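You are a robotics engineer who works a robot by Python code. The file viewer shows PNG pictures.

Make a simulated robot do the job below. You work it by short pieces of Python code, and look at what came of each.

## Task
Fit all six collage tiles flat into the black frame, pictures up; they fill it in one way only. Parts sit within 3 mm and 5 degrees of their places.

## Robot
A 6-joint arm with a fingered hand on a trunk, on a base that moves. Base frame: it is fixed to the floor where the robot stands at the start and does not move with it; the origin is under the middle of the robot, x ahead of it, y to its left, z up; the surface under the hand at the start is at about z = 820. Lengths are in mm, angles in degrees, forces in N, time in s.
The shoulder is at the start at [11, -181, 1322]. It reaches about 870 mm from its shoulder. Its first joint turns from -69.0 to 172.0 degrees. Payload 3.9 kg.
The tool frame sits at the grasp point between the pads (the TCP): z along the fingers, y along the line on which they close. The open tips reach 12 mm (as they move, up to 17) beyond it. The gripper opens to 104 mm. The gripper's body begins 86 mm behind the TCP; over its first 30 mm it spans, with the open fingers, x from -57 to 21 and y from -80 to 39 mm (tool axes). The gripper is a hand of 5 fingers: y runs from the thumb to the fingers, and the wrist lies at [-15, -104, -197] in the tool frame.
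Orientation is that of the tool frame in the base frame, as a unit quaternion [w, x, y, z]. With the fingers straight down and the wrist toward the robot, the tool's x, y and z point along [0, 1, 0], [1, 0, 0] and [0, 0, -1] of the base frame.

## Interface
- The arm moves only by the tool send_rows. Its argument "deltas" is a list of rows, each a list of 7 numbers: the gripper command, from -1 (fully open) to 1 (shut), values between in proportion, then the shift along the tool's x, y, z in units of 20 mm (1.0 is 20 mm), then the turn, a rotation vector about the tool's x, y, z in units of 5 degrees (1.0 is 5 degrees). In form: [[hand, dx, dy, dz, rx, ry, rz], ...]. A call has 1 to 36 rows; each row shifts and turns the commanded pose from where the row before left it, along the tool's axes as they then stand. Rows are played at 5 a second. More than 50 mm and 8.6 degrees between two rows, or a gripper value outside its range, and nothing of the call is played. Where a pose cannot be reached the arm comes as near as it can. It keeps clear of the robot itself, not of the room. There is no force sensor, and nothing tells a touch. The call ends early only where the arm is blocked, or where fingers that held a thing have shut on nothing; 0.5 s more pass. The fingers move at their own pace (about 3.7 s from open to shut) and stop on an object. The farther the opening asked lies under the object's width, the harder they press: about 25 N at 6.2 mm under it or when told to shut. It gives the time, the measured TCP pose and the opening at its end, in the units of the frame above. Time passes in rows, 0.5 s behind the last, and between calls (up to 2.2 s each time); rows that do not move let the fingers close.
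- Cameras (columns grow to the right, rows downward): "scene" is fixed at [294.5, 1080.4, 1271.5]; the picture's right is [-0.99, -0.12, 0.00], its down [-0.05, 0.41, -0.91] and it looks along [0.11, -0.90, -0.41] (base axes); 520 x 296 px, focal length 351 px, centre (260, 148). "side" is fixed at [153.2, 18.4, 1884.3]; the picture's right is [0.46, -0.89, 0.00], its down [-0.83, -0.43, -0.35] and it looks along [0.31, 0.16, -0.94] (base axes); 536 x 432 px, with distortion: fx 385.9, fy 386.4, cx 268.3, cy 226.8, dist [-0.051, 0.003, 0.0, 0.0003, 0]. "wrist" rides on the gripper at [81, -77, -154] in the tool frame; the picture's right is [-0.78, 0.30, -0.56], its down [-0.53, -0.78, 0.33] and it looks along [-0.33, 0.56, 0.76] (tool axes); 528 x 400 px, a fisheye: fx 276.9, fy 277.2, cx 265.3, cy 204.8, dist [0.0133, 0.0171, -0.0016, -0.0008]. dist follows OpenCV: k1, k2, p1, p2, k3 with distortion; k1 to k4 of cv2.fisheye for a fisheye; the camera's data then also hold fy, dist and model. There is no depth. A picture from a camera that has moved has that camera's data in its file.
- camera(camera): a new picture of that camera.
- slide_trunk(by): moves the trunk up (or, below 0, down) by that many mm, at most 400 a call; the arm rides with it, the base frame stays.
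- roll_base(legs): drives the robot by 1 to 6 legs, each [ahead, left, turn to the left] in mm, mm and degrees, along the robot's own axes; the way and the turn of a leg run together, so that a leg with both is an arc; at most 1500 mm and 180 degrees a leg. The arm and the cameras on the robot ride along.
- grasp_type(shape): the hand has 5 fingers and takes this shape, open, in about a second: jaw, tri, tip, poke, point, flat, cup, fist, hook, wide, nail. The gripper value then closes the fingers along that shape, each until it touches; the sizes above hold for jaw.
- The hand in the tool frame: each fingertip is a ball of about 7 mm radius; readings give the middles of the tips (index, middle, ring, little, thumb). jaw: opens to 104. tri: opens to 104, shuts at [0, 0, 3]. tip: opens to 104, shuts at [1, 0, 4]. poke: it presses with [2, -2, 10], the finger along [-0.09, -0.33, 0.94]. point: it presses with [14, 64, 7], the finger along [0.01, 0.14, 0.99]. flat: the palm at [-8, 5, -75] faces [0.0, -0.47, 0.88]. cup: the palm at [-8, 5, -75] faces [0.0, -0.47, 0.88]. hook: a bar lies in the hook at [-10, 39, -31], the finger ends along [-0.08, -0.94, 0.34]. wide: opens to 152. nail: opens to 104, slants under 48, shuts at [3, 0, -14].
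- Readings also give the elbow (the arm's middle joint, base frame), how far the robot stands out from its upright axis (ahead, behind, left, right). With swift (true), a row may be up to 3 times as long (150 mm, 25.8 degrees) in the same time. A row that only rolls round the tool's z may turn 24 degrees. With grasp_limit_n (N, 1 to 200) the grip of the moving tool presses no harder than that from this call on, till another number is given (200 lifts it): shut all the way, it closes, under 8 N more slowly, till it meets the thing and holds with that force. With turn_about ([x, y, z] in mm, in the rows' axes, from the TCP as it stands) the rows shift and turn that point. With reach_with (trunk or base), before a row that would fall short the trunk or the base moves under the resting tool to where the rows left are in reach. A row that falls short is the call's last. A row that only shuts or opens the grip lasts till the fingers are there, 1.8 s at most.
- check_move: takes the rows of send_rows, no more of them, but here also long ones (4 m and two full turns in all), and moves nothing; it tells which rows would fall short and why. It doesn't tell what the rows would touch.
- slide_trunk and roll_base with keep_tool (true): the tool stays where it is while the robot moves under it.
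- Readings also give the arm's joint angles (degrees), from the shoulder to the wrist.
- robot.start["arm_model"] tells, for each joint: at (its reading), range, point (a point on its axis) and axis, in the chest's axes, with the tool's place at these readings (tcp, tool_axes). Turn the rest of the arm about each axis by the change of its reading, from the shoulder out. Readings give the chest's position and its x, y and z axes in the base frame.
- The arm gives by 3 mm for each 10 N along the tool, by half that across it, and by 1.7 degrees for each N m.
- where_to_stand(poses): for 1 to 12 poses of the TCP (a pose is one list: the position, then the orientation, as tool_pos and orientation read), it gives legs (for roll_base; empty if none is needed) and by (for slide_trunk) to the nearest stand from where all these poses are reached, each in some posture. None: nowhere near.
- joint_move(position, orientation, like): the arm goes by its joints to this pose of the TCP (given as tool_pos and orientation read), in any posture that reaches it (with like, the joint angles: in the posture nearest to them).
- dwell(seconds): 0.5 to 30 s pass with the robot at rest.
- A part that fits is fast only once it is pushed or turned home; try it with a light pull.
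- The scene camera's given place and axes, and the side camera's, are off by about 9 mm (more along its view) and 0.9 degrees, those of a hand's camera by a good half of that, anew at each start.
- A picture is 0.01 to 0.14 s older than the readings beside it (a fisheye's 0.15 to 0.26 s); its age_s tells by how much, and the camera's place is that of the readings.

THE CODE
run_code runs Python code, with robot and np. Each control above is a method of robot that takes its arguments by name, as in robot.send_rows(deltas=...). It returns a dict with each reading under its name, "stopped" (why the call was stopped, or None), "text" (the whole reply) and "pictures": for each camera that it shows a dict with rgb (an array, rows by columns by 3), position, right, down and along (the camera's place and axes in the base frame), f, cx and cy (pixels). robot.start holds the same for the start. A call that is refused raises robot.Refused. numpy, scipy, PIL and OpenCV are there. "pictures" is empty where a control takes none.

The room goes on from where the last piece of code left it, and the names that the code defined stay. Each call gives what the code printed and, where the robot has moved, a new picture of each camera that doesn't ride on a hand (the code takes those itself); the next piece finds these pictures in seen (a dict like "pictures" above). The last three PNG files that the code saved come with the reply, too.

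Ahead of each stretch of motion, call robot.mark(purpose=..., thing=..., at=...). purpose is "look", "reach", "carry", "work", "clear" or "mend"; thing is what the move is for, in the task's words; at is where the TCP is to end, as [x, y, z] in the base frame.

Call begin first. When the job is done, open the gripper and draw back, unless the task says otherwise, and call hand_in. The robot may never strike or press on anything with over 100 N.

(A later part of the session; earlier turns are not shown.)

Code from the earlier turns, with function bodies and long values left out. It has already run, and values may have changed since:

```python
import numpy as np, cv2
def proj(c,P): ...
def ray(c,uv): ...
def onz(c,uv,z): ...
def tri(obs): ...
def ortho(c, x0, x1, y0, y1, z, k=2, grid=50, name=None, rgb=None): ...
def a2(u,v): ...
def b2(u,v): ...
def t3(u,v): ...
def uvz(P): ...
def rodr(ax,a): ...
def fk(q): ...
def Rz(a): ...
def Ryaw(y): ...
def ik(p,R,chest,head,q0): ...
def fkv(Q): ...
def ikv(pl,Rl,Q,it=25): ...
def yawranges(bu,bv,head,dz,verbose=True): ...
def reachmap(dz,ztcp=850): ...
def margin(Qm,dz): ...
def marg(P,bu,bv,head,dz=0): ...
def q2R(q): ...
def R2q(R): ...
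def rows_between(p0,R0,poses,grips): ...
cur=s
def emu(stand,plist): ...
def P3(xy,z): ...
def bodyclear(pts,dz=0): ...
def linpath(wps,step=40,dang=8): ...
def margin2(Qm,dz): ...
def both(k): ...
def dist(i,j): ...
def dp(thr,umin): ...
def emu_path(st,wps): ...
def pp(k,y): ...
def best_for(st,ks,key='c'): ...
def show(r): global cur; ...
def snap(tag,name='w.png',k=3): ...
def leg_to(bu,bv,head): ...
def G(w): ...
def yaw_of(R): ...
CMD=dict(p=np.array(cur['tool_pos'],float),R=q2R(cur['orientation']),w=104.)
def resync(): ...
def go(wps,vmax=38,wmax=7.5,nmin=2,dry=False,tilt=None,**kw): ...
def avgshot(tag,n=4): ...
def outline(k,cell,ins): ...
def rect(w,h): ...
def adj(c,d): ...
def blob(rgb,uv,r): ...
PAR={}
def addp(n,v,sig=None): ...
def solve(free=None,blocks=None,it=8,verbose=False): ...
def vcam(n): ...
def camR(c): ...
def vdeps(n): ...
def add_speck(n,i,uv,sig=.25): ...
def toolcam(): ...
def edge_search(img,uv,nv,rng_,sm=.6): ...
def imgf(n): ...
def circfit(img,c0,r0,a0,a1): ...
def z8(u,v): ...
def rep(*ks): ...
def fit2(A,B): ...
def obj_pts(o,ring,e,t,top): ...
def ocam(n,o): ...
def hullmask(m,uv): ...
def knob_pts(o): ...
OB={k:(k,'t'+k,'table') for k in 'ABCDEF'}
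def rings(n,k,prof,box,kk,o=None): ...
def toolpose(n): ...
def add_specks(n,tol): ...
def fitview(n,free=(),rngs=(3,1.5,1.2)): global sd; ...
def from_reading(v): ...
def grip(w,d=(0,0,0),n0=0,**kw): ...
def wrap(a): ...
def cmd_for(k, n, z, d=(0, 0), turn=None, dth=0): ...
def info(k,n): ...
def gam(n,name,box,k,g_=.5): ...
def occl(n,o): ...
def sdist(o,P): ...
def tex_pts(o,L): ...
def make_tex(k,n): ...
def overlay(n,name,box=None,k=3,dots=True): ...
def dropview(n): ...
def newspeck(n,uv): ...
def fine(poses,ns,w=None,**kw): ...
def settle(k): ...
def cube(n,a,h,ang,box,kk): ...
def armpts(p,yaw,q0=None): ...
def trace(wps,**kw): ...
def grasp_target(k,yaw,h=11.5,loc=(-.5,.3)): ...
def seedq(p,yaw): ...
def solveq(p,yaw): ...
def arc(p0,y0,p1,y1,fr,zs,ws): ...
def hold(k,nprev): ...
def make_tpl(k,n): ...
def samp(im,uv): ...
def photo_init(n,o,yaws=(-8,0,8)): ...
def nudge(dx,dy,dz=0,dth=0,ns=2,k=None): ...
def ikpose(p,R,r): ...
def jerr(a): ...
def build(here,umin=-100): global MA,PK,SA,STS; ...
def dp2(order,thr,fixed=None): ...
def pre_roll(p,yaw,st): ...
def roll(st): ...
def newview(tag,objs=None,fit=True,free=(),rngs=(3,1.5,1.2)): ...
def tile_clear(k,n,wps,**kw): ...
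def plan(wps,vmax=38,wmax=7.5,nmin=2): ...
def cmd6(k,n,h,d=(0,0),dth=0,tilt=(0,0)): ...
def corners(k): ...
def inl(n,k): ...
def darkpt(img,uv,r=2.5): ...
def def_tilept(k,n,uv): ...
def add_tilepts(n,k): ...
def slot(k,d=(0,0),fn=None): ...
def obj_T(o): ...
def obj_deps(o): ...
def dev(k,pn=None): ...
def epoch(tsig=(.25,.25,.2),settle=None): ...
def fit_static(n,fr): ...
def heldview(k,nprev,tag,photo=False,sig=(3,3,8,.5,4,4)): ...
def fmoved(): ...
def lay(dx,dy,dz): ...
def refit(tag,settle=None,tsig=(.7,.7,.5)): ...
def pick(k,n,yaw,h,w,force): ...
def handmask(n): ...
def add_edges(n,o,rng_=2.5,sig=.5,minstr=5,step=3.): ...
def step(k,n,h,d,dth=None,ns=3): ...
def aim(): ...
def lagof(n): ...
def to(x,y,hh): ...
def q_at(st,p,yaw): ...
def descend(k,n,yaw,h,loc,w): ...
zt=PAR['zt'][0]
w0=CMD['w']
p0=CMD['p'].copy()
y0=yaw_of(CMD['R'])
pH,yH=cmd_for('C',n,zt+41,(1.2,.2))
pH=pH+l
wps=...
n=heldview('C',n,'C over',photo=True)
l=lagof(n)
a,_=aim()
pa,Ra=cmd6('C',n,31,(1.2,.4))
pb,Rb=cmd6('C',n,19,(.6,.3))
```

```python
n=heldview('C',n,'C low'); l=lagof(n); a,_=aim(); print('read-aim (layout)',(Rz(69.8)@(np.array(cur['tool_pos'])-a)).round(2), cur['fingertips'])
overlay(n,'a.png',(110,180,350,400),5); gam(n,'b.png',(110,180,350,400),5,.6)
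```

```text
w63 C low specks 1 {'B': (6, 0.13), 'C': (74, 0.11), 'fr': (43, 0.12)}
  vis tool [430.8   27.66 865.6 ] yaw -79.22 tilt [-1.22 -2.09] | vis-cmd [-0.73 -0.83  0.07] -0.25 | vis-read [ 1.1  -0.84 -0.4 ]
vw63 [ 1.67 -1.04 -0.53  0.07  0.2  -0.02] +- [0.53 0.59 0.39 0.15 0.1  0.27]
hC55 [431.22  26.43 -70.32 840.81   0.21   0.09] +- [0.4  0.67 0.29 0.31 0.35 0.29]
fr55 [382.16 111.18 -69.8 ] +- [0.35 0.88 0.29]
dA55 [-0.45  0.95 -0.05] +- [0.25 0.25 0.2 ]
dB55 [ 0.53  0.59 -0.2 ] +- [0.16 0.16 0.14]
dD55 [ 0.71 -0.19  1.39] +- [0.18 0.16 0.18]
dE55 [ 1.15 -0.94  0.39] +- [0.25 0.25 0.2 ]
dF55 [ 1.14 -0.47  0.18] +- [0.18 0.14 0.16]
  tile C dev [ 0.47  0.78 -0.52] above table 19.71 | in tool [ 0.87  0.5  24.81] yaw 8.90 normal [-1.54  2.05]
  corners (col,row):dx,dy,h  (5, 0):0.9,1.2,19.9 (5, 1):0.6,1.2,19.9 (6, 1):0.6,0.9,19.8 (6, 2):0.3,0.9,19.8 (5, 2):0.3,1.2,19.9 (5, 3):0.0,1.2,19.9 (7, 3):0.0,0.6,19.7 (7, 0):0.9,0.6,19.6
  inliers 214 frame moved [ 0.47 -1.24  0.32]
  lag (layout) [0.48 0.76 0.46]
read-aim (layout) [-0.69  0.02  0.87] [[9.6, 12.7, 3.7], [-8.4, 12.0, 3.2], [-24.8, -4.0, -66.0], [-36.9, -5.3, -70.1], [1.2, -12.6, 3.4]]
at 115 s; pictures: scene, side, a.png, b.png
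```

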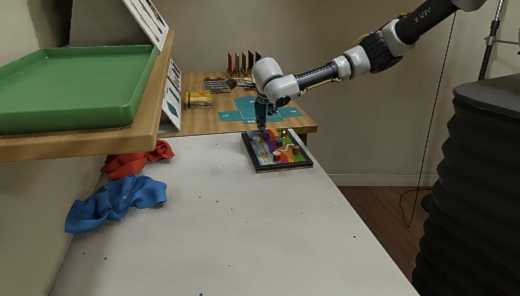

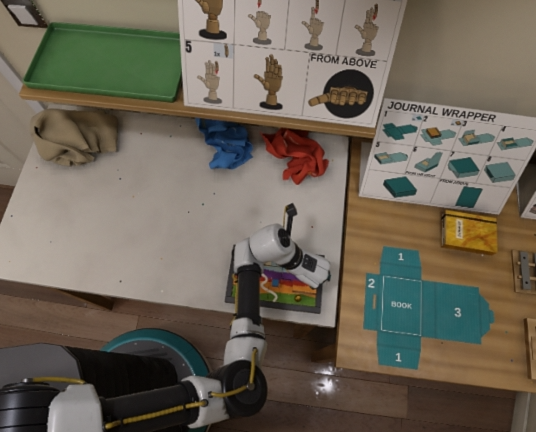

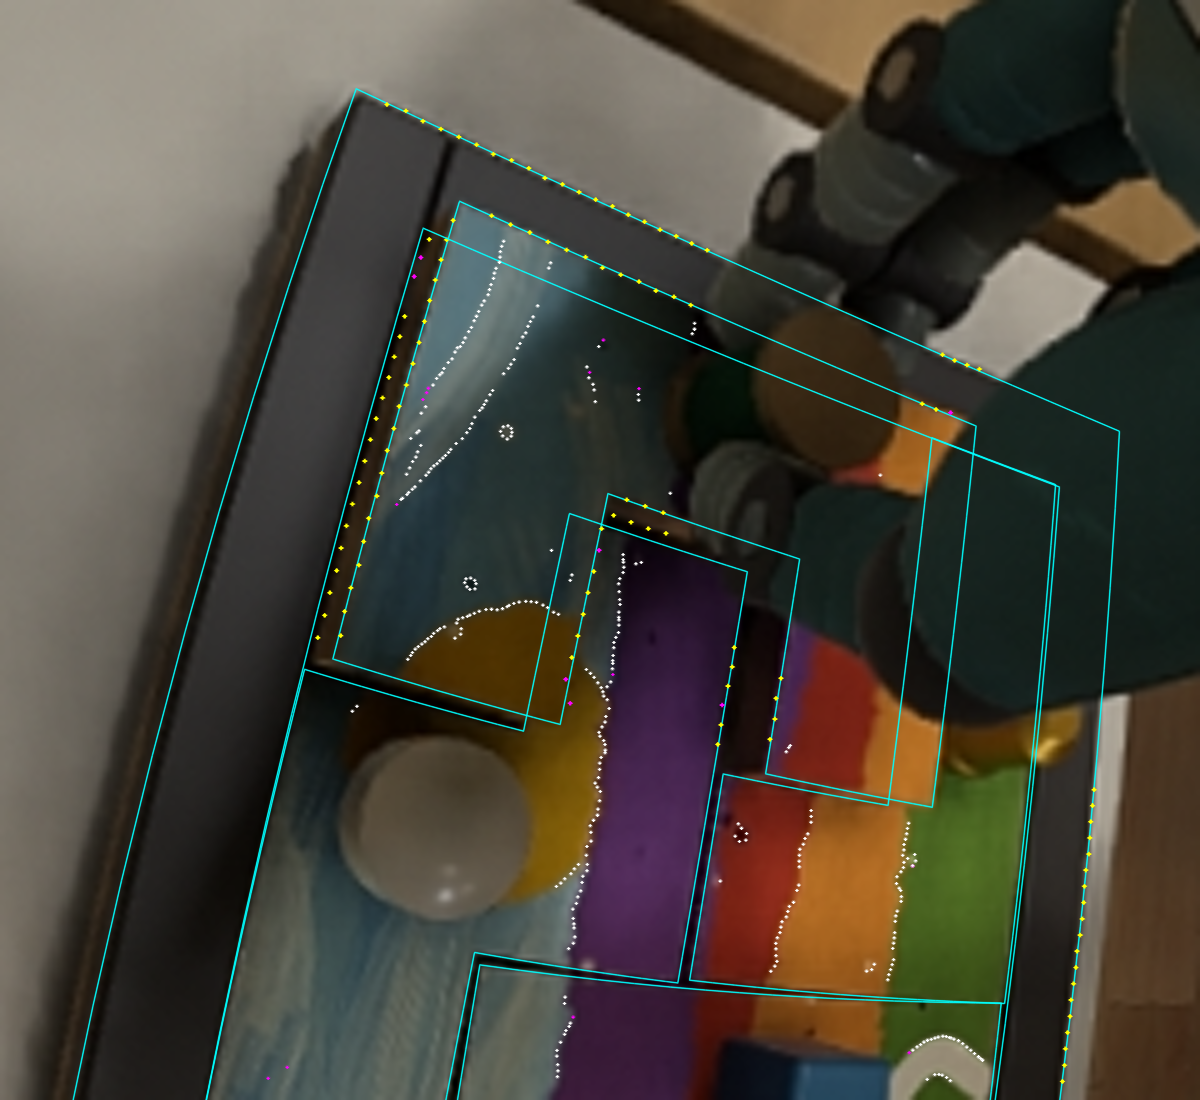

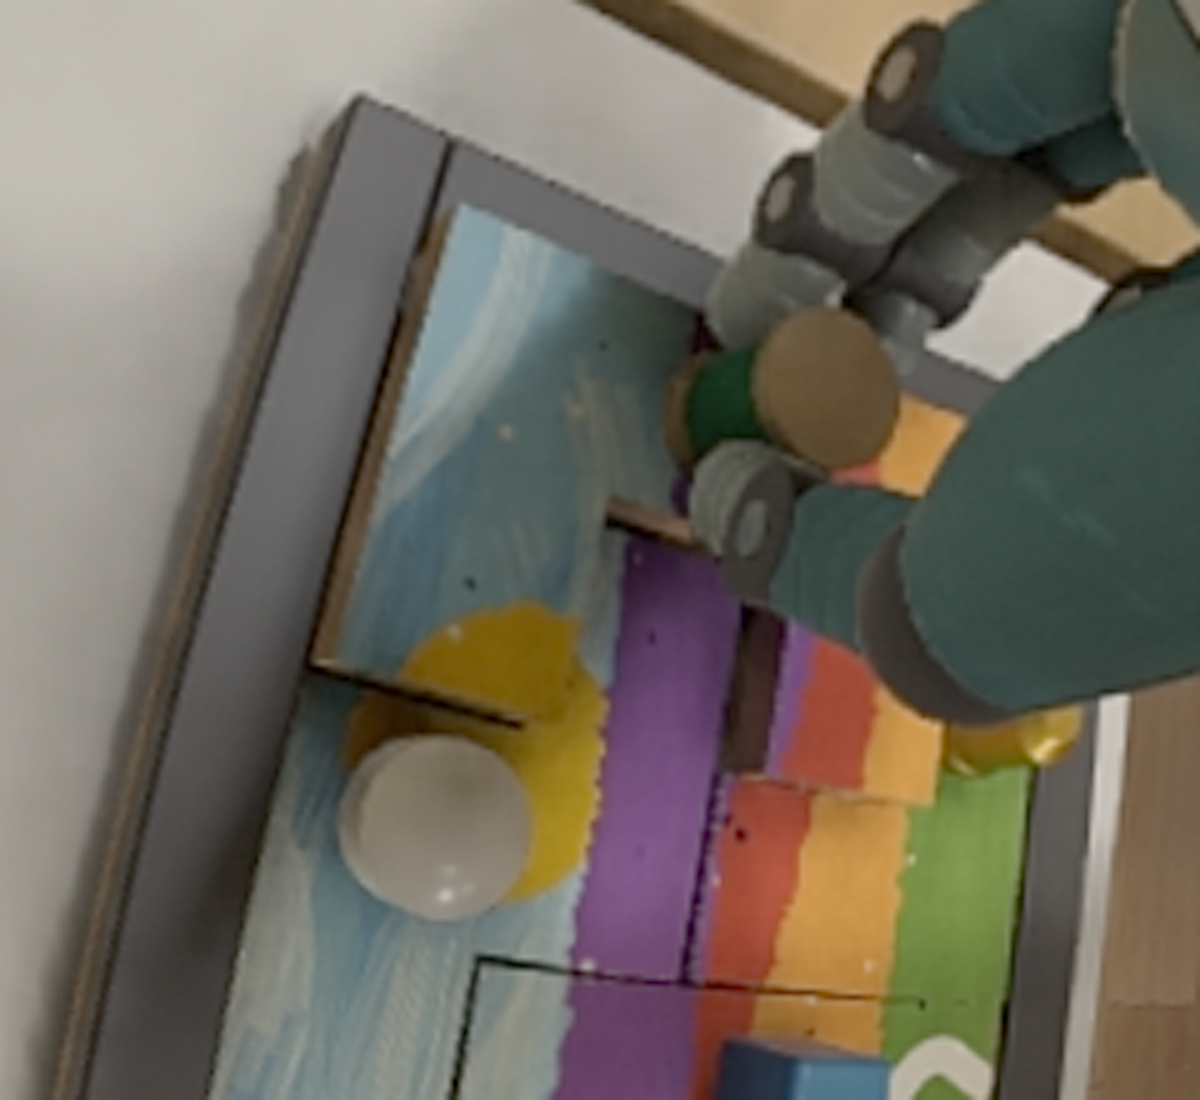

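```python
r=fine([(CMD['p']+lay(.1,-.25,-2.6),Rz(.5)@CMD['R'])],[3])
n=heldview('C',n,'C rim'); l=lagof(n); a,_=aim(); print('read-aim (layout)',(Rz(69.8)@(np.array(cur['tool_pos'])-a)).round(2))
overlay(n,'a.png',(110,180,350,400),5); gam(n,'b.png',(110,180,350,400),5,.6)
```

```text
t 116.4 pos [429.5, 27.3, 862.2] yaw -78.84 zaxis [-0.0186 -0.036  -0.9992] w 12.8 stopped None base [-169.9, 418.0, 35.9] q [-7.9, 51.9, 0.0, 79.6, 16.8, -89.7, 110.7] chestz 1321.5
[[8.3, 13.1, 2.9], [-8.7, 12.4, 2.9], [-24.8, -4.0, -66.0], [-36.9, -5.3, -70.1], [0.3, -12.8, 1.5]]
w64 C rim specks 1 {'C': (57, 0.13), 'fr': (42, 0.11)}
  vis tool [430.74  27.23 862.02] yaw -78.65 tilt [-1.17 -2.05] | vis-cmd [-0.59 -1.08 -0.91] -0.18 | vis-read [ 1.24 -0.07 -0.18]
vw64 [ 1.48 -0.06 -0.3   0.02  0.12  0.05] +- [0.53 0.58 0.39 0.15 0.1  0.27]
hC56 [431.11  25.9  -69.75 837.07   0.09   0.14] +- [0.41 0.67 0.29 0.32 0.35 0.32]
fr56 [382.14 110.81 -69.65] +- [0.35 0.87 0.29]
dA56 [-0.45  0.95 -0.05] +- [0.25 0.25 0.2 ]
dB56 [ 0.48  0.62 -0.23] +- [0.17 0.16 0.15]
dD56 [ 0.65 -0.17  1.34] +- [0.18 0.16 0.18]
dE56 [ 1.15 -0.94  0.39] +- [0.25 0.25 0.2 ]
dF56 [ 1.08 -0.46  0.2 ] +- [0.18 0.14 0.16]
  tile C dev [ 0.64  0.39 -0.09] above table 15.97 | in tool [ 0.77  0.6  24.98] yaw 8.90 normal [-1.42  1.89]
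  corners (col,row):dx,dy,h  (5, 0):0.7,0.5,16.0 (5, 1):0.7,0.5,16.1 (6, 1):0.7,0.4,16.0 (6, 2):0.6,0.4,16.0 (5, 2):0.6,0.5,16.1 (5, 3):0.6,0.5,16.2 (7, 3):0.6,0.4,16.0 (7, 0):0.7,0.4,15.8
  inliers 198 frame moved [ 0.81 -1.39  0.47]
  lag (layout) [ 0.85 -0.2  -0.36]
read-aim (layout) [ 0.35 -1.34 -0.18]
at 116 s; pictures: scene, side, a.png, b.png
```

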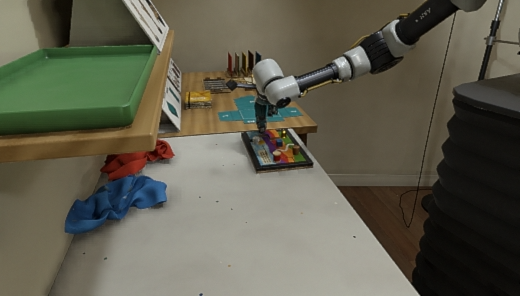

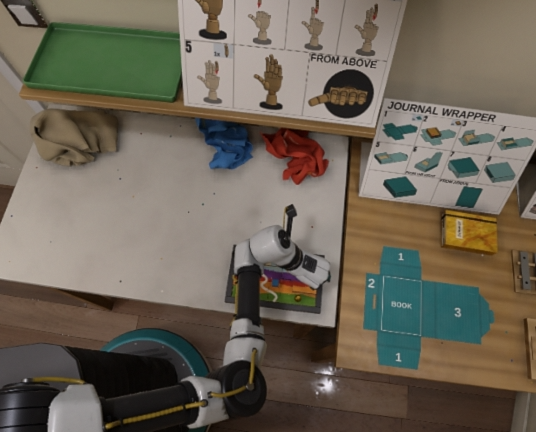

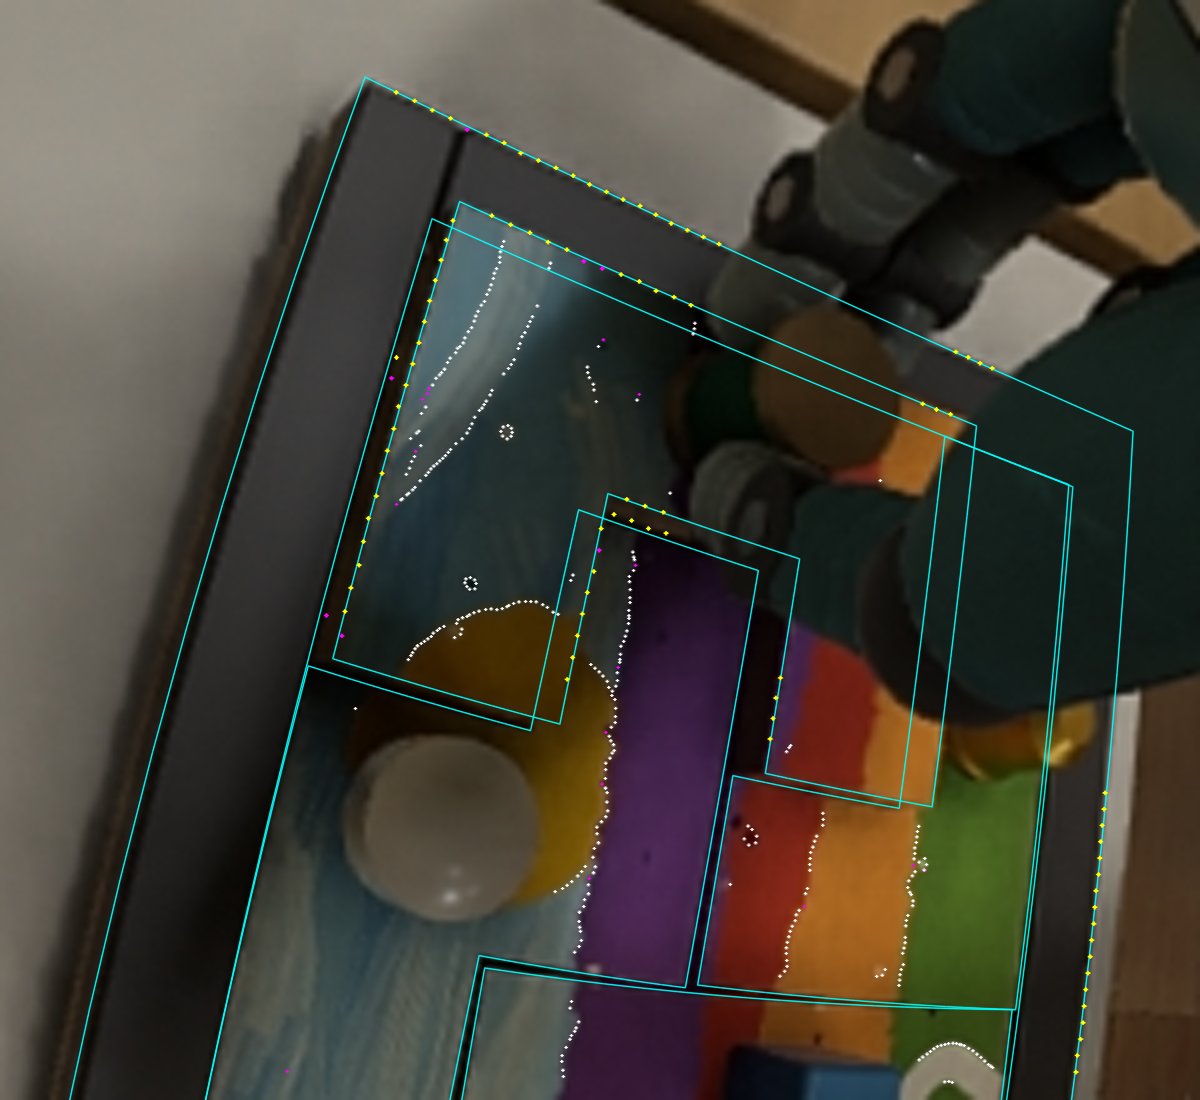

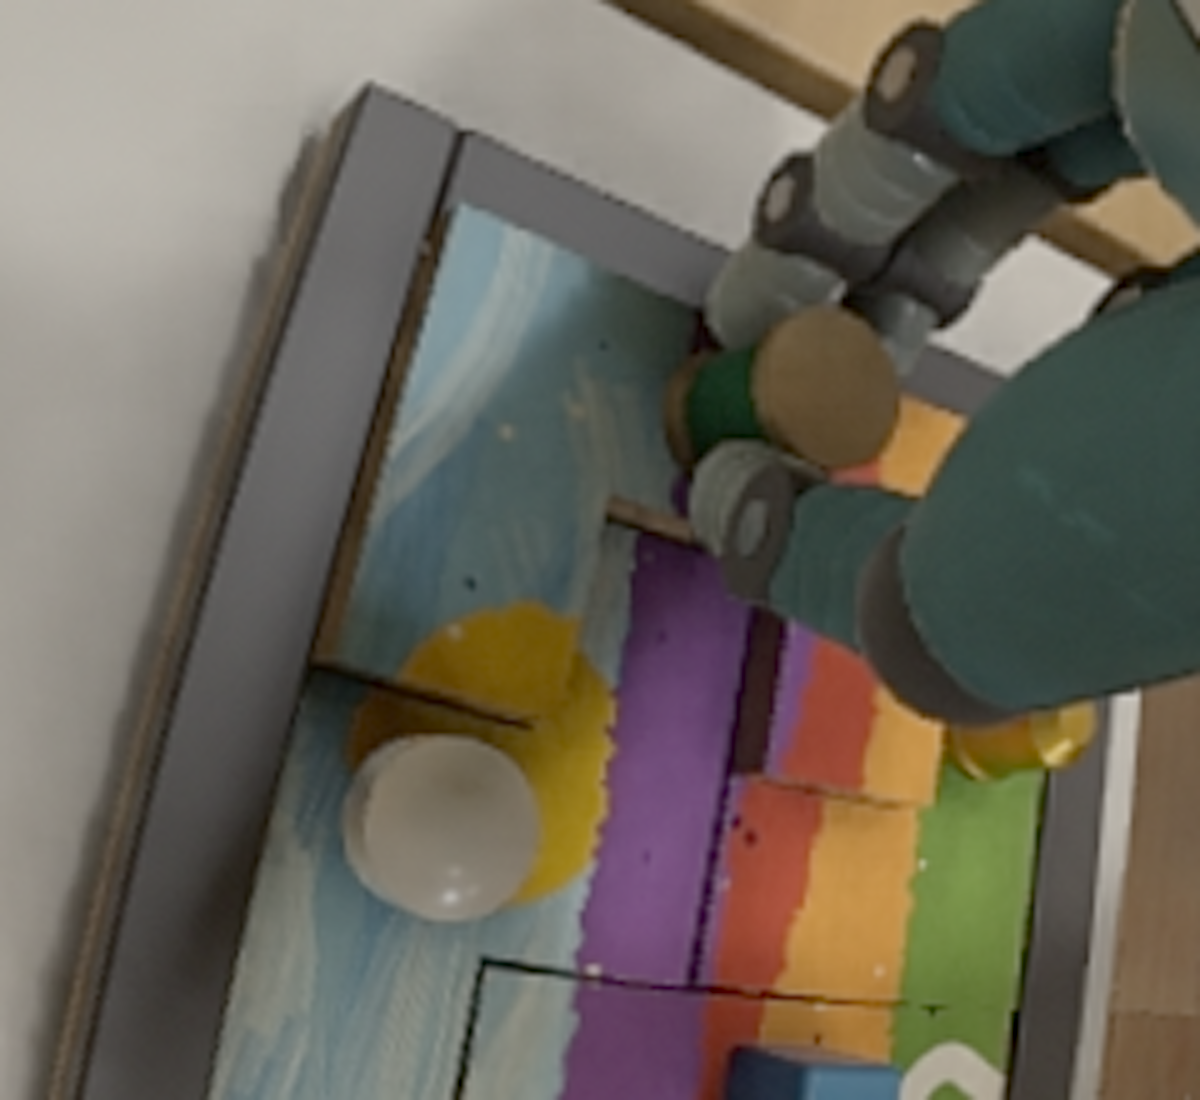

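```python
r=fine([(CMD['p']+lay(0,-.1,-3.0),CMD['R'])],[3])
n=heldview('C',n,'C in'); l=lagof(n); a,_=aim(); print('read-aim (layout)',(Rz(69.8)@(np.array(cur['tool_pos'])-a)).round(2))
gam(n,'b.png',(110,180,350,400),5,.6)
```

```text
t 117.2 pos [429.7, 27.9, 858.8] yaw -78.84 zaxis [-0.0186 -0.036  -0.9992] w 13.2 stopped None base [-169.9, 418.0, 35.9] q [-7.7, 51.6, 0.0, 79.0, 16.4, -89.3, 110.5] chestz 1321.5
[[8.3, 13.1, 2.9], [-9.4, 12.1, 3.5], [-24.8, -4.0, -66.0], [-36.9, -5.3, -70.1], [0.3, -13.8, 1.5]]
w65 C in specks 1 {'C': (49, 0.11), 'fr': (42, 0.12)}
  vis tool [430.76  26.7  859.58] yaw -78.69 tilt [-1.21 -2.02] | vis-cmd [-0.47 -1.57 -0.35] -0.21 | vis-read [ 1.06 -1.2   0.78]
vw65 [ 1.42 -1.14  0.58 -0.    0.16  0.05] +- [0.52 0.58 0.39 0.15 0.1  0.27]
hC57 [430.49  25.31 -69.86 834.81   0.51   0.84] +- [0.41 0.68 0.29 0.32 0.38 0.31]
fr57 [382.3  110.95 -69.63] +- [0.35 0.87 0.29]
dA57 [-0.45  0.95 -0.05] +- [0.25 0.25 0.2 ]
dB57 [ 0.5   0.62 -0.21] +- [0.17 0.16 0.15]
dD57 [ 0.6  -0.15  1.3 ] +- [0.18 0.16 0.18]
dE57 [ 1.15 -0.94  0.39] +- [0.25 0.25 0.2 ]
dF57 [ 1.06 -0.45  0.23] +- [0.18 0.14 0.16]
  tile C dev [ 1.05 -0.63 -0.23] above table 13.72 | in tool [ 0.15  0.55 24.8 ] yaw 8.82 normal [-0.86  2.4 ]
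  corners (col,row):dx,dy,h  (5, 0):1.2,-0.4,13.8 (5, 1):1.1,-0.4,14.2 (6, 1):1.1,-0.6,13.8 (6, 2):1.0,-0.6,14.1 (5, 2):1.0,-0.4,14.5 (5, 3):0.9,-0.4,14.9 (7, 3):0.9,-0.7,14.0 (7, 0):1.2,-0.7,13.0
  inliers 199 frame moved [ 0.73 -1.19  0.49]
  lag (layout) [ 0.86  0.19 -0.01]
read-aim (layout) [-0.63 -0.4  -0.79]
at 117 s; pictures: scene, side, b.png
```

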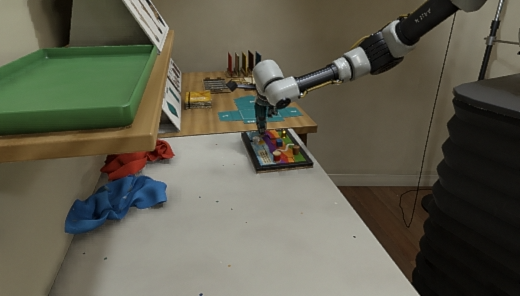

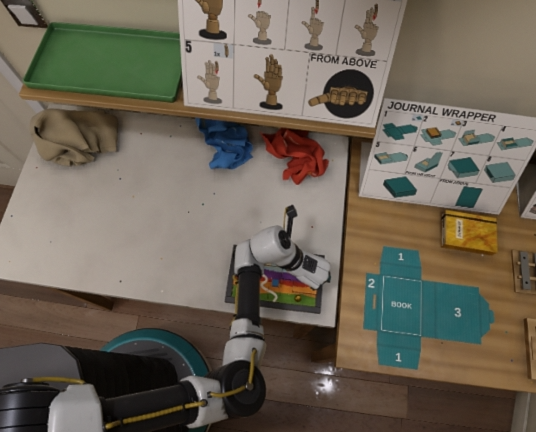

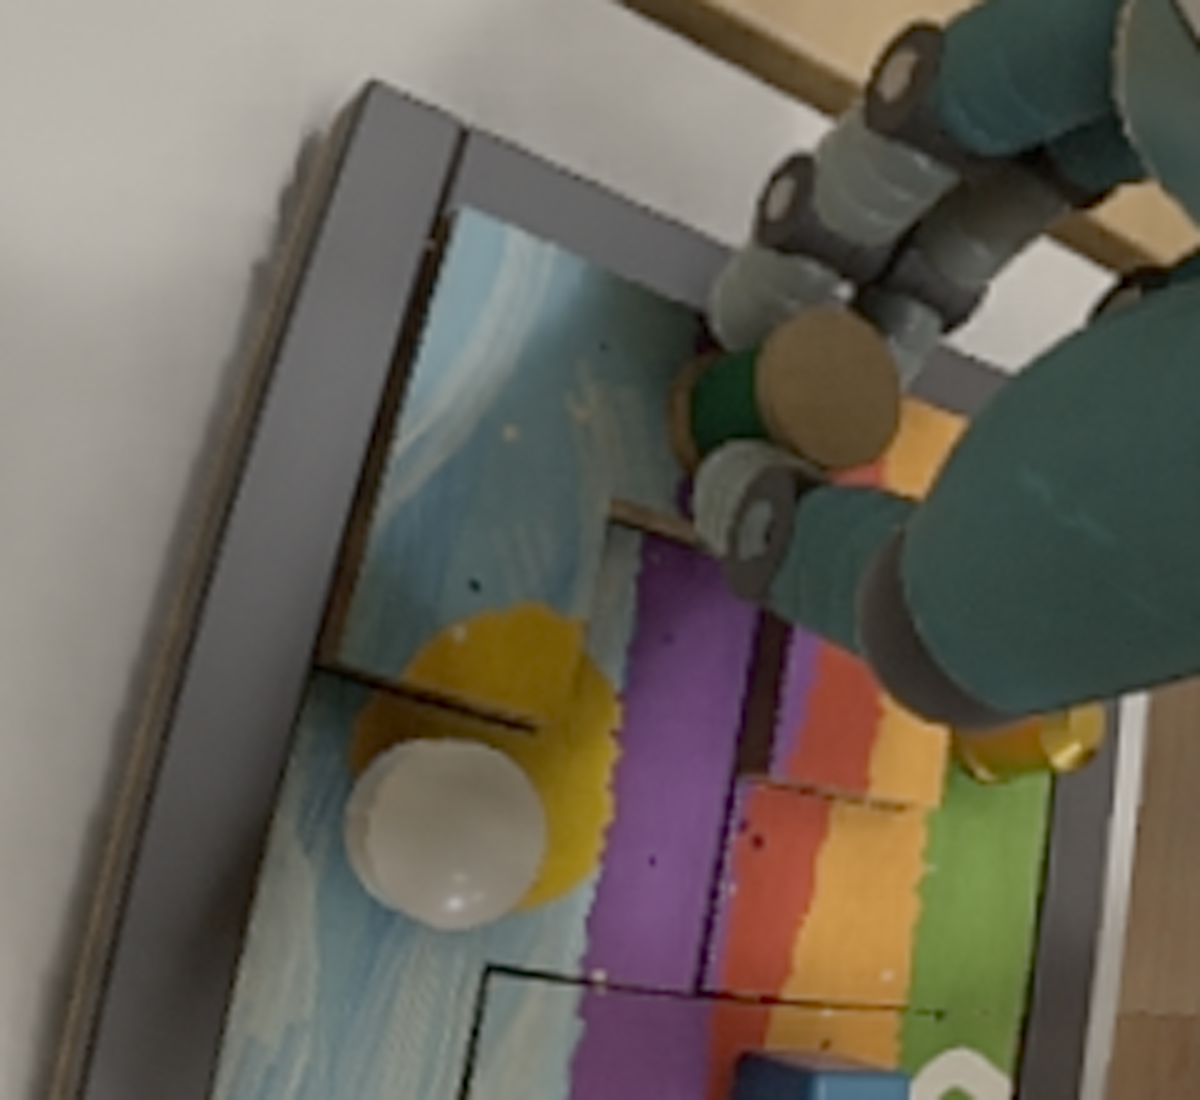

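```python
c0=CMD['p'].copy()
r=fine([(c0+lay(-.3,.6,-.6),CMD['R']),(c0+lay(-.3,.6,-3.0),CMD['R'])],[1,2])
n=heldview('C',n,'C in2'); l=lagof(n); a,_=aim(); print('read-aim (layout)',(Rz(69.8)@(np.array(cur['tool_pos'])-a)).round(2))
gam(n,'b.png',(110,180,350,400),5,.6)
```

```text
t 118.3 pos [430.0, 28.2, 856.6] yaw -78.84 zaxis [-0.0226 -0.0364 -0.9991] w 12.2 stopped None base [-169.9, 418.0, 35.9] q [-6.6, 50.7, 0.0, 77.9, 15.3, -89.1, 109.8] chestz 1321.5
[[8.3, 12.1, 4.2], [-9.0, 12.3, 3.1], [-24.8, -4.0, -66.0], [-36.9, -5.3, -70.1], [0.3, -13.8, 1.5]]
w66 C in2 specks 1 {'C': (46, 0.07), 'fr': (40, 0.09)}
  vis tool [431.35  27.93 855.66] yaw -78.81 tilt [-1.15 -2.03] | vis-cmd [-0.34 -0.83 -1.27] -0.33 | vis-read [ 1.35 -0.27 -0.94]
vw66 [ 1.14 -0.31 -0.81  0.04 -0.05  0.05] +- [0.52 0.57 0.38 0.15 0.1  0.27]
hC58 [430.79  26.43 -69.76 830.9    0.27   1.1 ] +- [0.4  0.68 0.29 0.32 0.38 0.32]
fr58 [382.14 111.23 -69.73] +- [0.35 0.87 0.29]
dA58 [-0.45  0.95 -0.05] +- [0.25 0.25 0.2 ]
dB58 [ 0.46  0.67 -0.17] +- [0.16 0.16 0.15]
dD58 [ 0.53 -0.13  1.25] +- [0.19 0.16 0.18]
dE58 [ 1.15 -0.94  0.39] +- [0.25 0.25 0.2 ]
dF58 [ 1.03 -0.38  0.2 ] +- [0.18 0.14 0.16]
  tile C dev [ 0.4   0.25 -0.03] above table 9.80 | in tool [-0.18  0.6  24.81] yaw 9.05 normal [-0.5   2.24]
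  corners (col,row):dx,dy,h  (5, 0):0.4,0.3,9.5 (5, 1):0.4,0.3,10.1 (6, 1):0.4,0.3,9.7 (6, 2):0.4,0.3,10.2 (5, 2):0.4,0.3,10.6 (5, 3):0.4,0.3,11.1 (7, 3):0.4,0.2,10.4 (7, 0):0.4,0.2,8.8
  inliers 194 frame moved [ 0.41 -1.25  0.39]
  lag (layout) [ 0.24  0.76 -0.91]
read-aim (layout) [-0.48 -0.41  0.03]
at 118 s; pictures: scene, side, b.png
```

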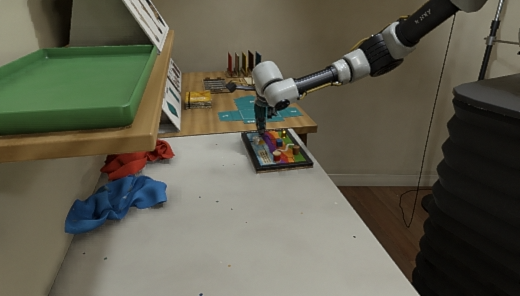

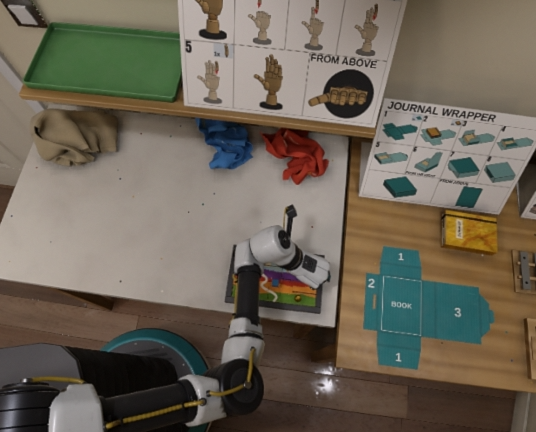

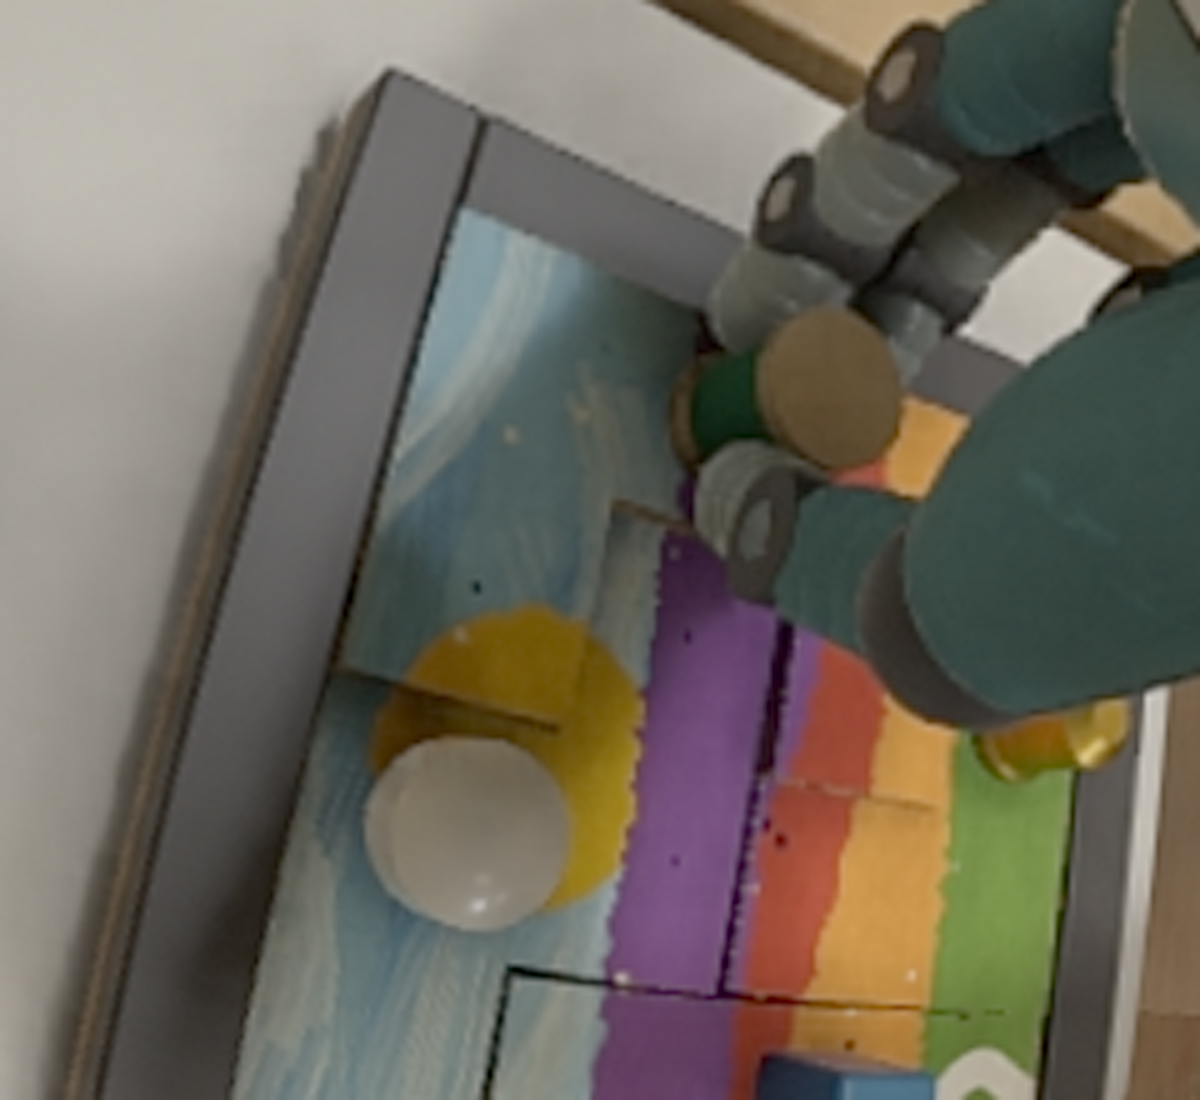

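```python
r=fine([(CMD['p']+lay(0,0,-3.5),CMD['R'])],[2])
n=heldview('C',n,'C down'); l=lagof(n)
gam(n,'b.png',(110,180,350,400),5,.6)
```

```text
t 119.0 pos [429.8, 29.2, 852.5] yaw -78.84 zaxis [-0.0226 -0.0364 -0.9991] w 12.2 stopped None base [-169.9, 418.0, 35.9] q [-6.5, 50.2, 0.0, 77.4, 14.8, -88.7, 109.6] chestz 1321.5
[[8.3, 12.1, 4.2], [-8.3, 12.0, 3.8], [-24.8, -4.0, -66.0], [-36.9, -5.3, -70.1], [0.3, -13.8, 1.5]]
w67 C down specks 1 {'C': (47, 0.13), 'fr': (39, 0.07)}
  vis tool [431.57  27.52 853.69] yaw -78.71 tilt [-1.24 -2.19] | vis-cmd [-0.12 -1.24  0.26] -0.24 | vis-read [ 1.77 -1.68  1.19]
vw67 [ 2.01 -1.47  0.95 -0.08  0.09  0.01] +- [0.51 0.56 0.39 0.15 0.1  0.27]
hC59 [430.63  26.29 -69.37 828.84   0.85   1.75] +- [0.4  0.68 0.29 0.31 0.38 0.32]
fr59 [382.36 110.89 -69.59] +- [0.35 0.87 0.29]
dA59 [-0.45  0.95 -0.05] +- [0.25 0.25 0.2 ]
dB59 [ 0.43  0.65 -0.13] +- [0.16 0.16 0.15]
dD59 [ 0.53 -0.12  1.25] +- [0.19 0.16 0.18]
dE59 [ 1.15 -0.94  0.39] +- [0.25 0.25 0.2 ]
dF59 [ 0.93 -0.39  0.23] +- [0.18 0.14 0.16]
  tile C dev [ 0.12 -0.27  0.22] above table 7.74 | in tool [-0.45  0.19 24.89] yaw 9.34 normal [-0.1   3.09]
  corners (col,row):dx,dy,h  (5, 0):-0.1,-0.4,7.8 (5, 1):0.1,-0.4,8.5 (6, 1):0.1,-0.3,7.7 (6, 2):0.2,-0.3,8.5 (5, 2):0.2,-0.4,9.3 (5, 3):0.3,-0.4,10.0 (7, 3):0.3,-0.2,8.5 (7, 0):-0.1,-0.2,6.2
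  inliers 187 frame moved [ 0.81 -1.15  0.53]
  lag (layout) [0.69 0.87 0.71]
at 119 s; pictures: scene, side, b.png
```

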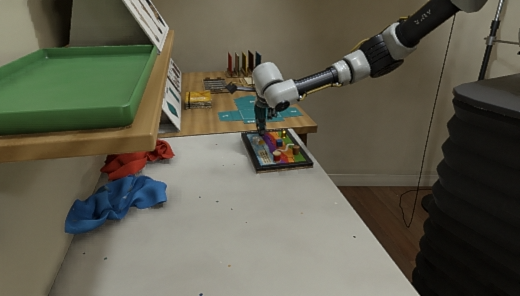

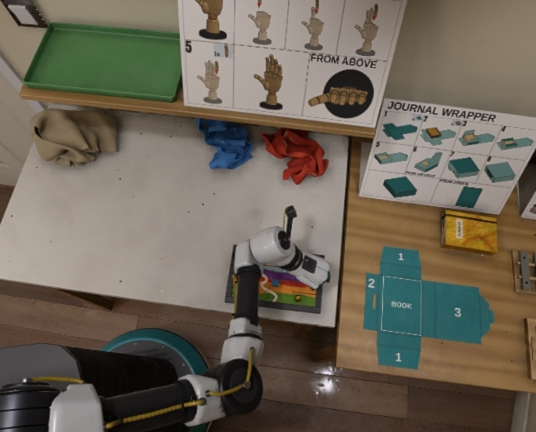

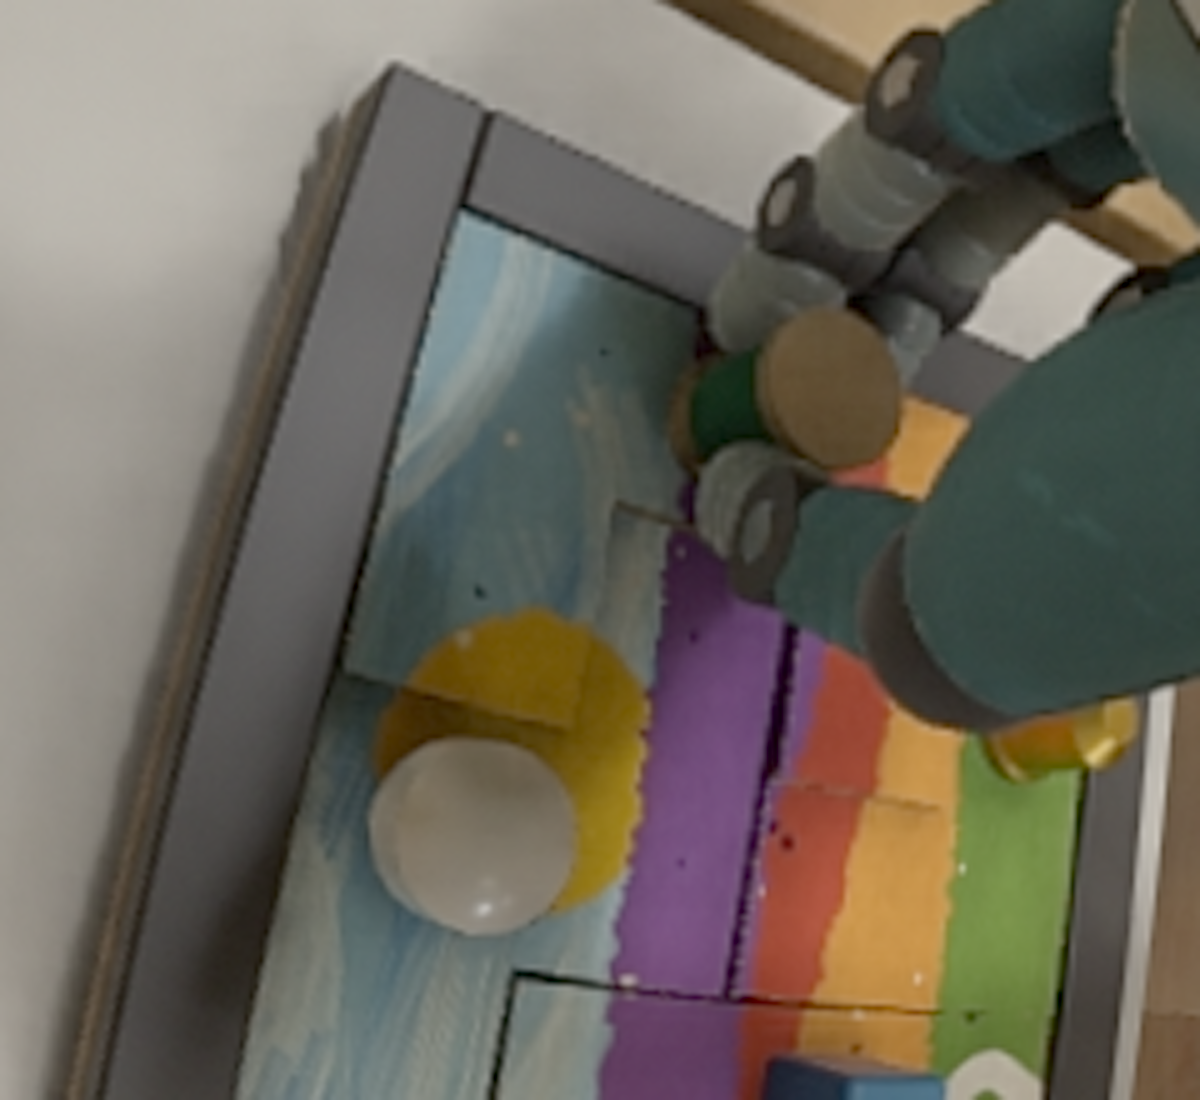

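```python
p1,R1=cmd6('C',n,6.8,(.4,.1),0.1)
r=fine([(p1,R1)],[3])
n=heldview('C',n,'C flat'); l=lagof(n)
gam(n,'b.png',(110,180,350,400),5,.6)
```

```text
t 120.0 pos [429.5, 29.0, 852.4] yaw -78.76 zaxis [ 0.0148 -0.0488 -0.9987] w 12.2 stopped None base [-169.9, 418.0, 35.9] q [-7.9, 50.0, 0.0, 78.6, 13.3, -87.9, 111.9] chestz 1321.5
[[8.3, 12.1, 4.2], [-8.3, 12.0, 3.8], [-24.8, -4.0, -66.0], [-36.9, -5.3, -70.1], [0.3, -13.8, 1.5]]
w68 C flat specks 1 {'C': (48, 0.21), 'fr': (40, 0.11)}
  vis tool [430.82  27.85 851.67] yaw -78.71 tilt [ 0.53 -2.96] | vis-cmd [-0.56 -1.15 -0.81] -0.07 | vis-read [ 1.32 -1.15 -0.73]
vw68 [ 1.98 -1.15 -1.01  0.01  0.28  0.03] +- [0.52 0.56 0.38 0.15 0.1  0.26]
hC60 [430.54  26.15 -69.06 826.76   0.16  -0.04] +- [0.41 0.68 0.29 0.32 0.38 0.33]
fr60 [381.89 110.8  -69.7 ] +- [0.36 0.87 0.29]
dA60 [-0.45  0.95 -0.05] +- [0.25 0.25 0.2 ]
dB60 [ 0.21  0.63 -0.06] +- [0.16 0.16 0.15]
dD60 [ 0.48 -0.18  1.22] +- [0.19 0.16 0.18]
dE60 [ 1.15 -0.94  0.39] +- [0.25 0.25 0.2 ]
dF60 [ 0.85 -0.41  0.28] +- [0.18 0.14 0.16]
  tile C dev [0.27 0.26 0.64] above table 5.67 | in tool [-0.58  0.29 24.96] yaw 9.65 normal [-0.13  3.16]
  corners (col,row):dx,dy,h  (5, 0):-0.3,-0.3,5.9 (5, 1):0.1,-0.3,5.8 (6, 1):0.1,0.1,5.7 (6, 2):0.5,0.1,5.7 (5, 2):0.4,-0.3,5.8 (5, 3):0.8,-0.3,5.7 (7, 3):0.8,0.4,5.6 (7, 0):-0.3,0.4,5.7
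  inliers 184 frame moved [ 0.73 -1.63  0.42]
  lag (layout) [ 0.47  0.59 -0.51]
at 120 s; pictures: scene, side, b.png
```

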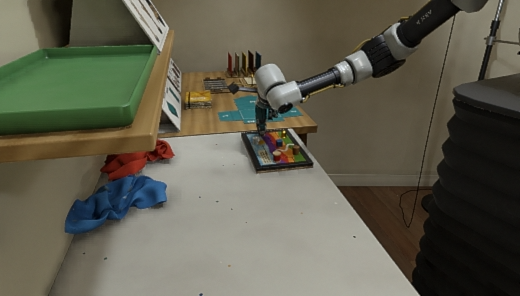

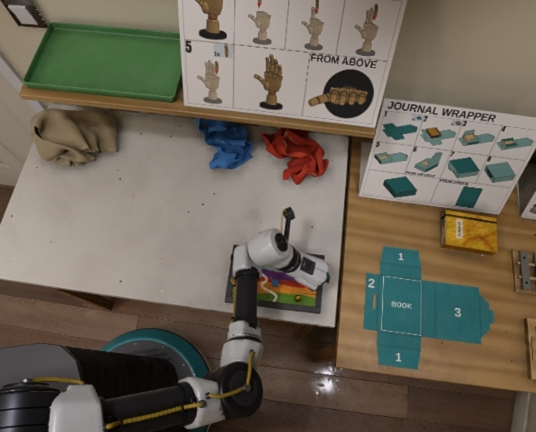

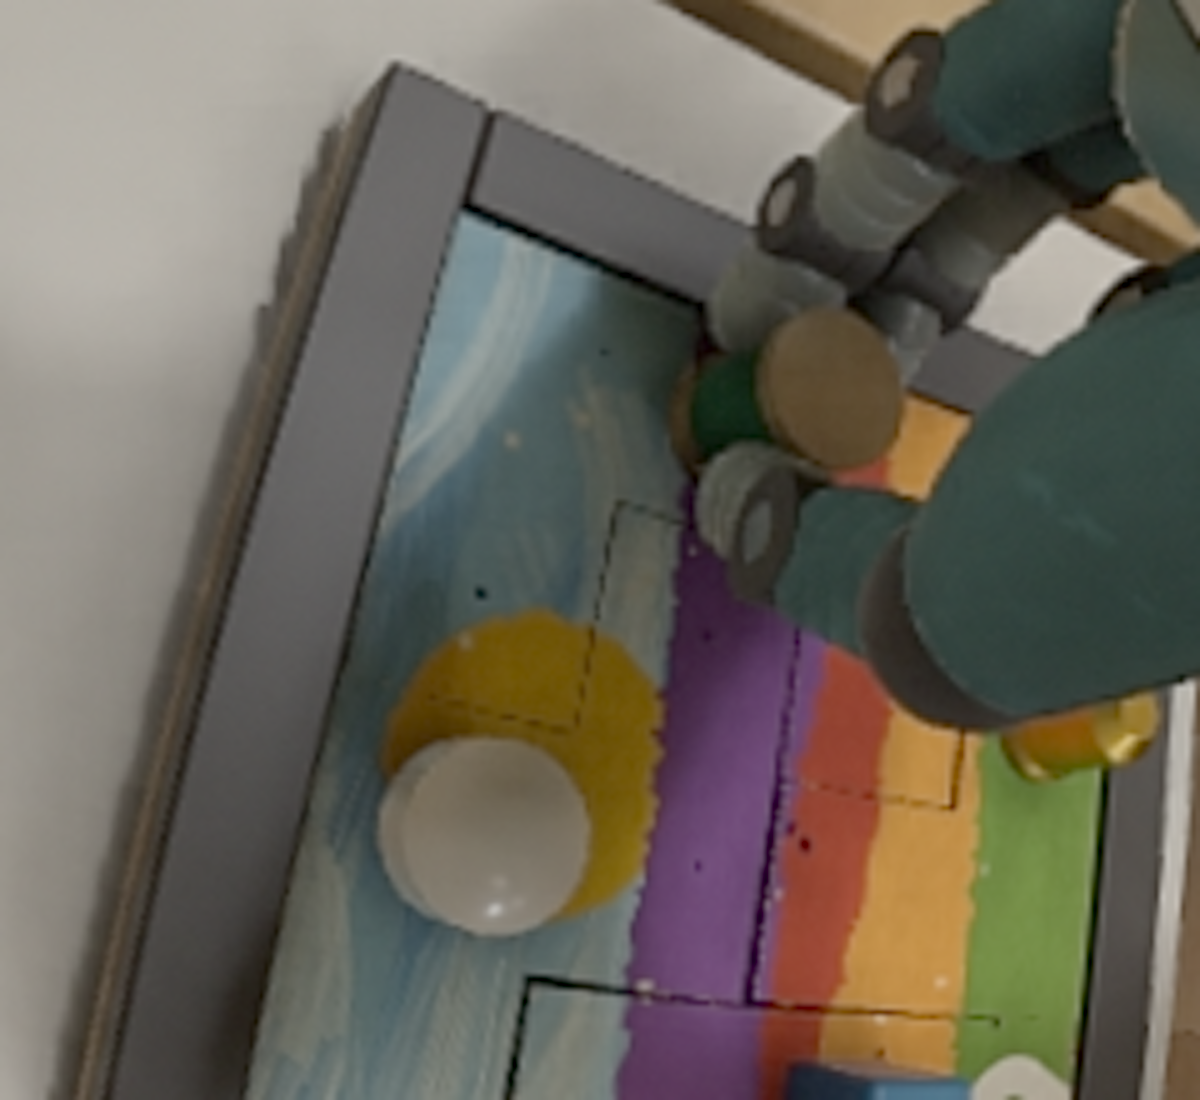

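```python
stn=(-21.4,450.7,35.9)
for p,y in [((330,130,940),-60),((320,170,950),-55),((310,200,950),-50),((300,220,960),-55),((300,220,950),-70),((330,200,960),-70),((300,250,960),-60)]:
    print(p,y,uvz(np.array(p,float)),q_at(stn,np.array(p,float),y))
```

```text
(330, 130, 940) -60 [354.4  13.  940. ] [-45.  85. 125.  36. -90. 146.] e32.4 bc260 shelf326
(320, 170, 950) -55 [358.3  54.1 950. ] [-40.  78. 130.  30. -96. 138.] e17.4 bc248 shelf337
(310, 200, 950) -50 [358.8  85.7 950. ] [ -31.   60.  132.   16. -103.  119.] e0.0 bc208 shelf350
(300, 220, 960) -55 [356.  107.9 960. ] [ -17.   39.  130.    1. -115.  102.] e9.2 bc150 shelf345
(300, 220, 950) -70 [356.  107.9 950. ] [  -9.   31.  124.   -5. -115.  105.] e53.8 bc121 shelf319
(330, 200, 960) -70 [377.7  79.  960. ] [ -10.   42.  122.    8. -115.  113.] e40.5 bc157 shelf297
(300, 250, 960) -60 [366.  136.2 960. ] [  -6.   24.  125.  -15. -115.   90.] e35.5 bc96 shelf326
at 120 s; pictures: none, as the robot has not moved
```

```python
c0=vcam(n); pt,Rt=toolpose(n); hm=cv2.dilate(handmask('w58'),np.ones((7,7),np.uint8))
f=PAR[OB['fr'][1]]; gx,gy=np.meshgrid(np.linspace(-120,120,9),np.linspace(-72,72,6)); FP=np.c_[gx.ravel(),gy.ravel(),0*gx.ravel()]@Rz(f[2]).T+[f[0],f[1],zt+15.5]
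res=[]
for x in range(270,460,25):
  for y in range(20,260,25):
    for z in (920,945,970):
      for yw in range(-80,1,10):
        p=np.array([x,y,z],float); Q=((FP-p)@Ryaw(yw))@Rt.T+pt; uv=proj(c0,Q); ok=(uv[:,0]>2)&(uv[:,0]<525)&(uv[:,1]>2)&(uv[:,1]<397)
        v=(hm[uv[ok,1].astype(int),uv[ok,0].astype(int)]==0).sum()/len(FP)
        if v>.85: res.append((v,x,y,z,yw))
res.sort(key=lambda t:-t[0]+np.linalg.norm(np.array(t[1:4])-CMD['p'])/1500+abs(t[4]+79)/600)
k=0
for v,x,y,z,yw in res[:400]:
    q,e,_=solveq(np.array([x,y,z],float),yw)
    if e<.1 and q[1]<64 and q[5]>-111:
        print(round(v,2),x,y,z,yw,q_at(stn,np.array([x,y,z],float),yw)); k+=1
        if k>10: break
```

```text
0.85 370 120 920 -80 [ -17.   58.  108.   26. -107.  129.] e0.0 bc198 shelf268
at 120 s; pictures: none, as the robot has not moved
```

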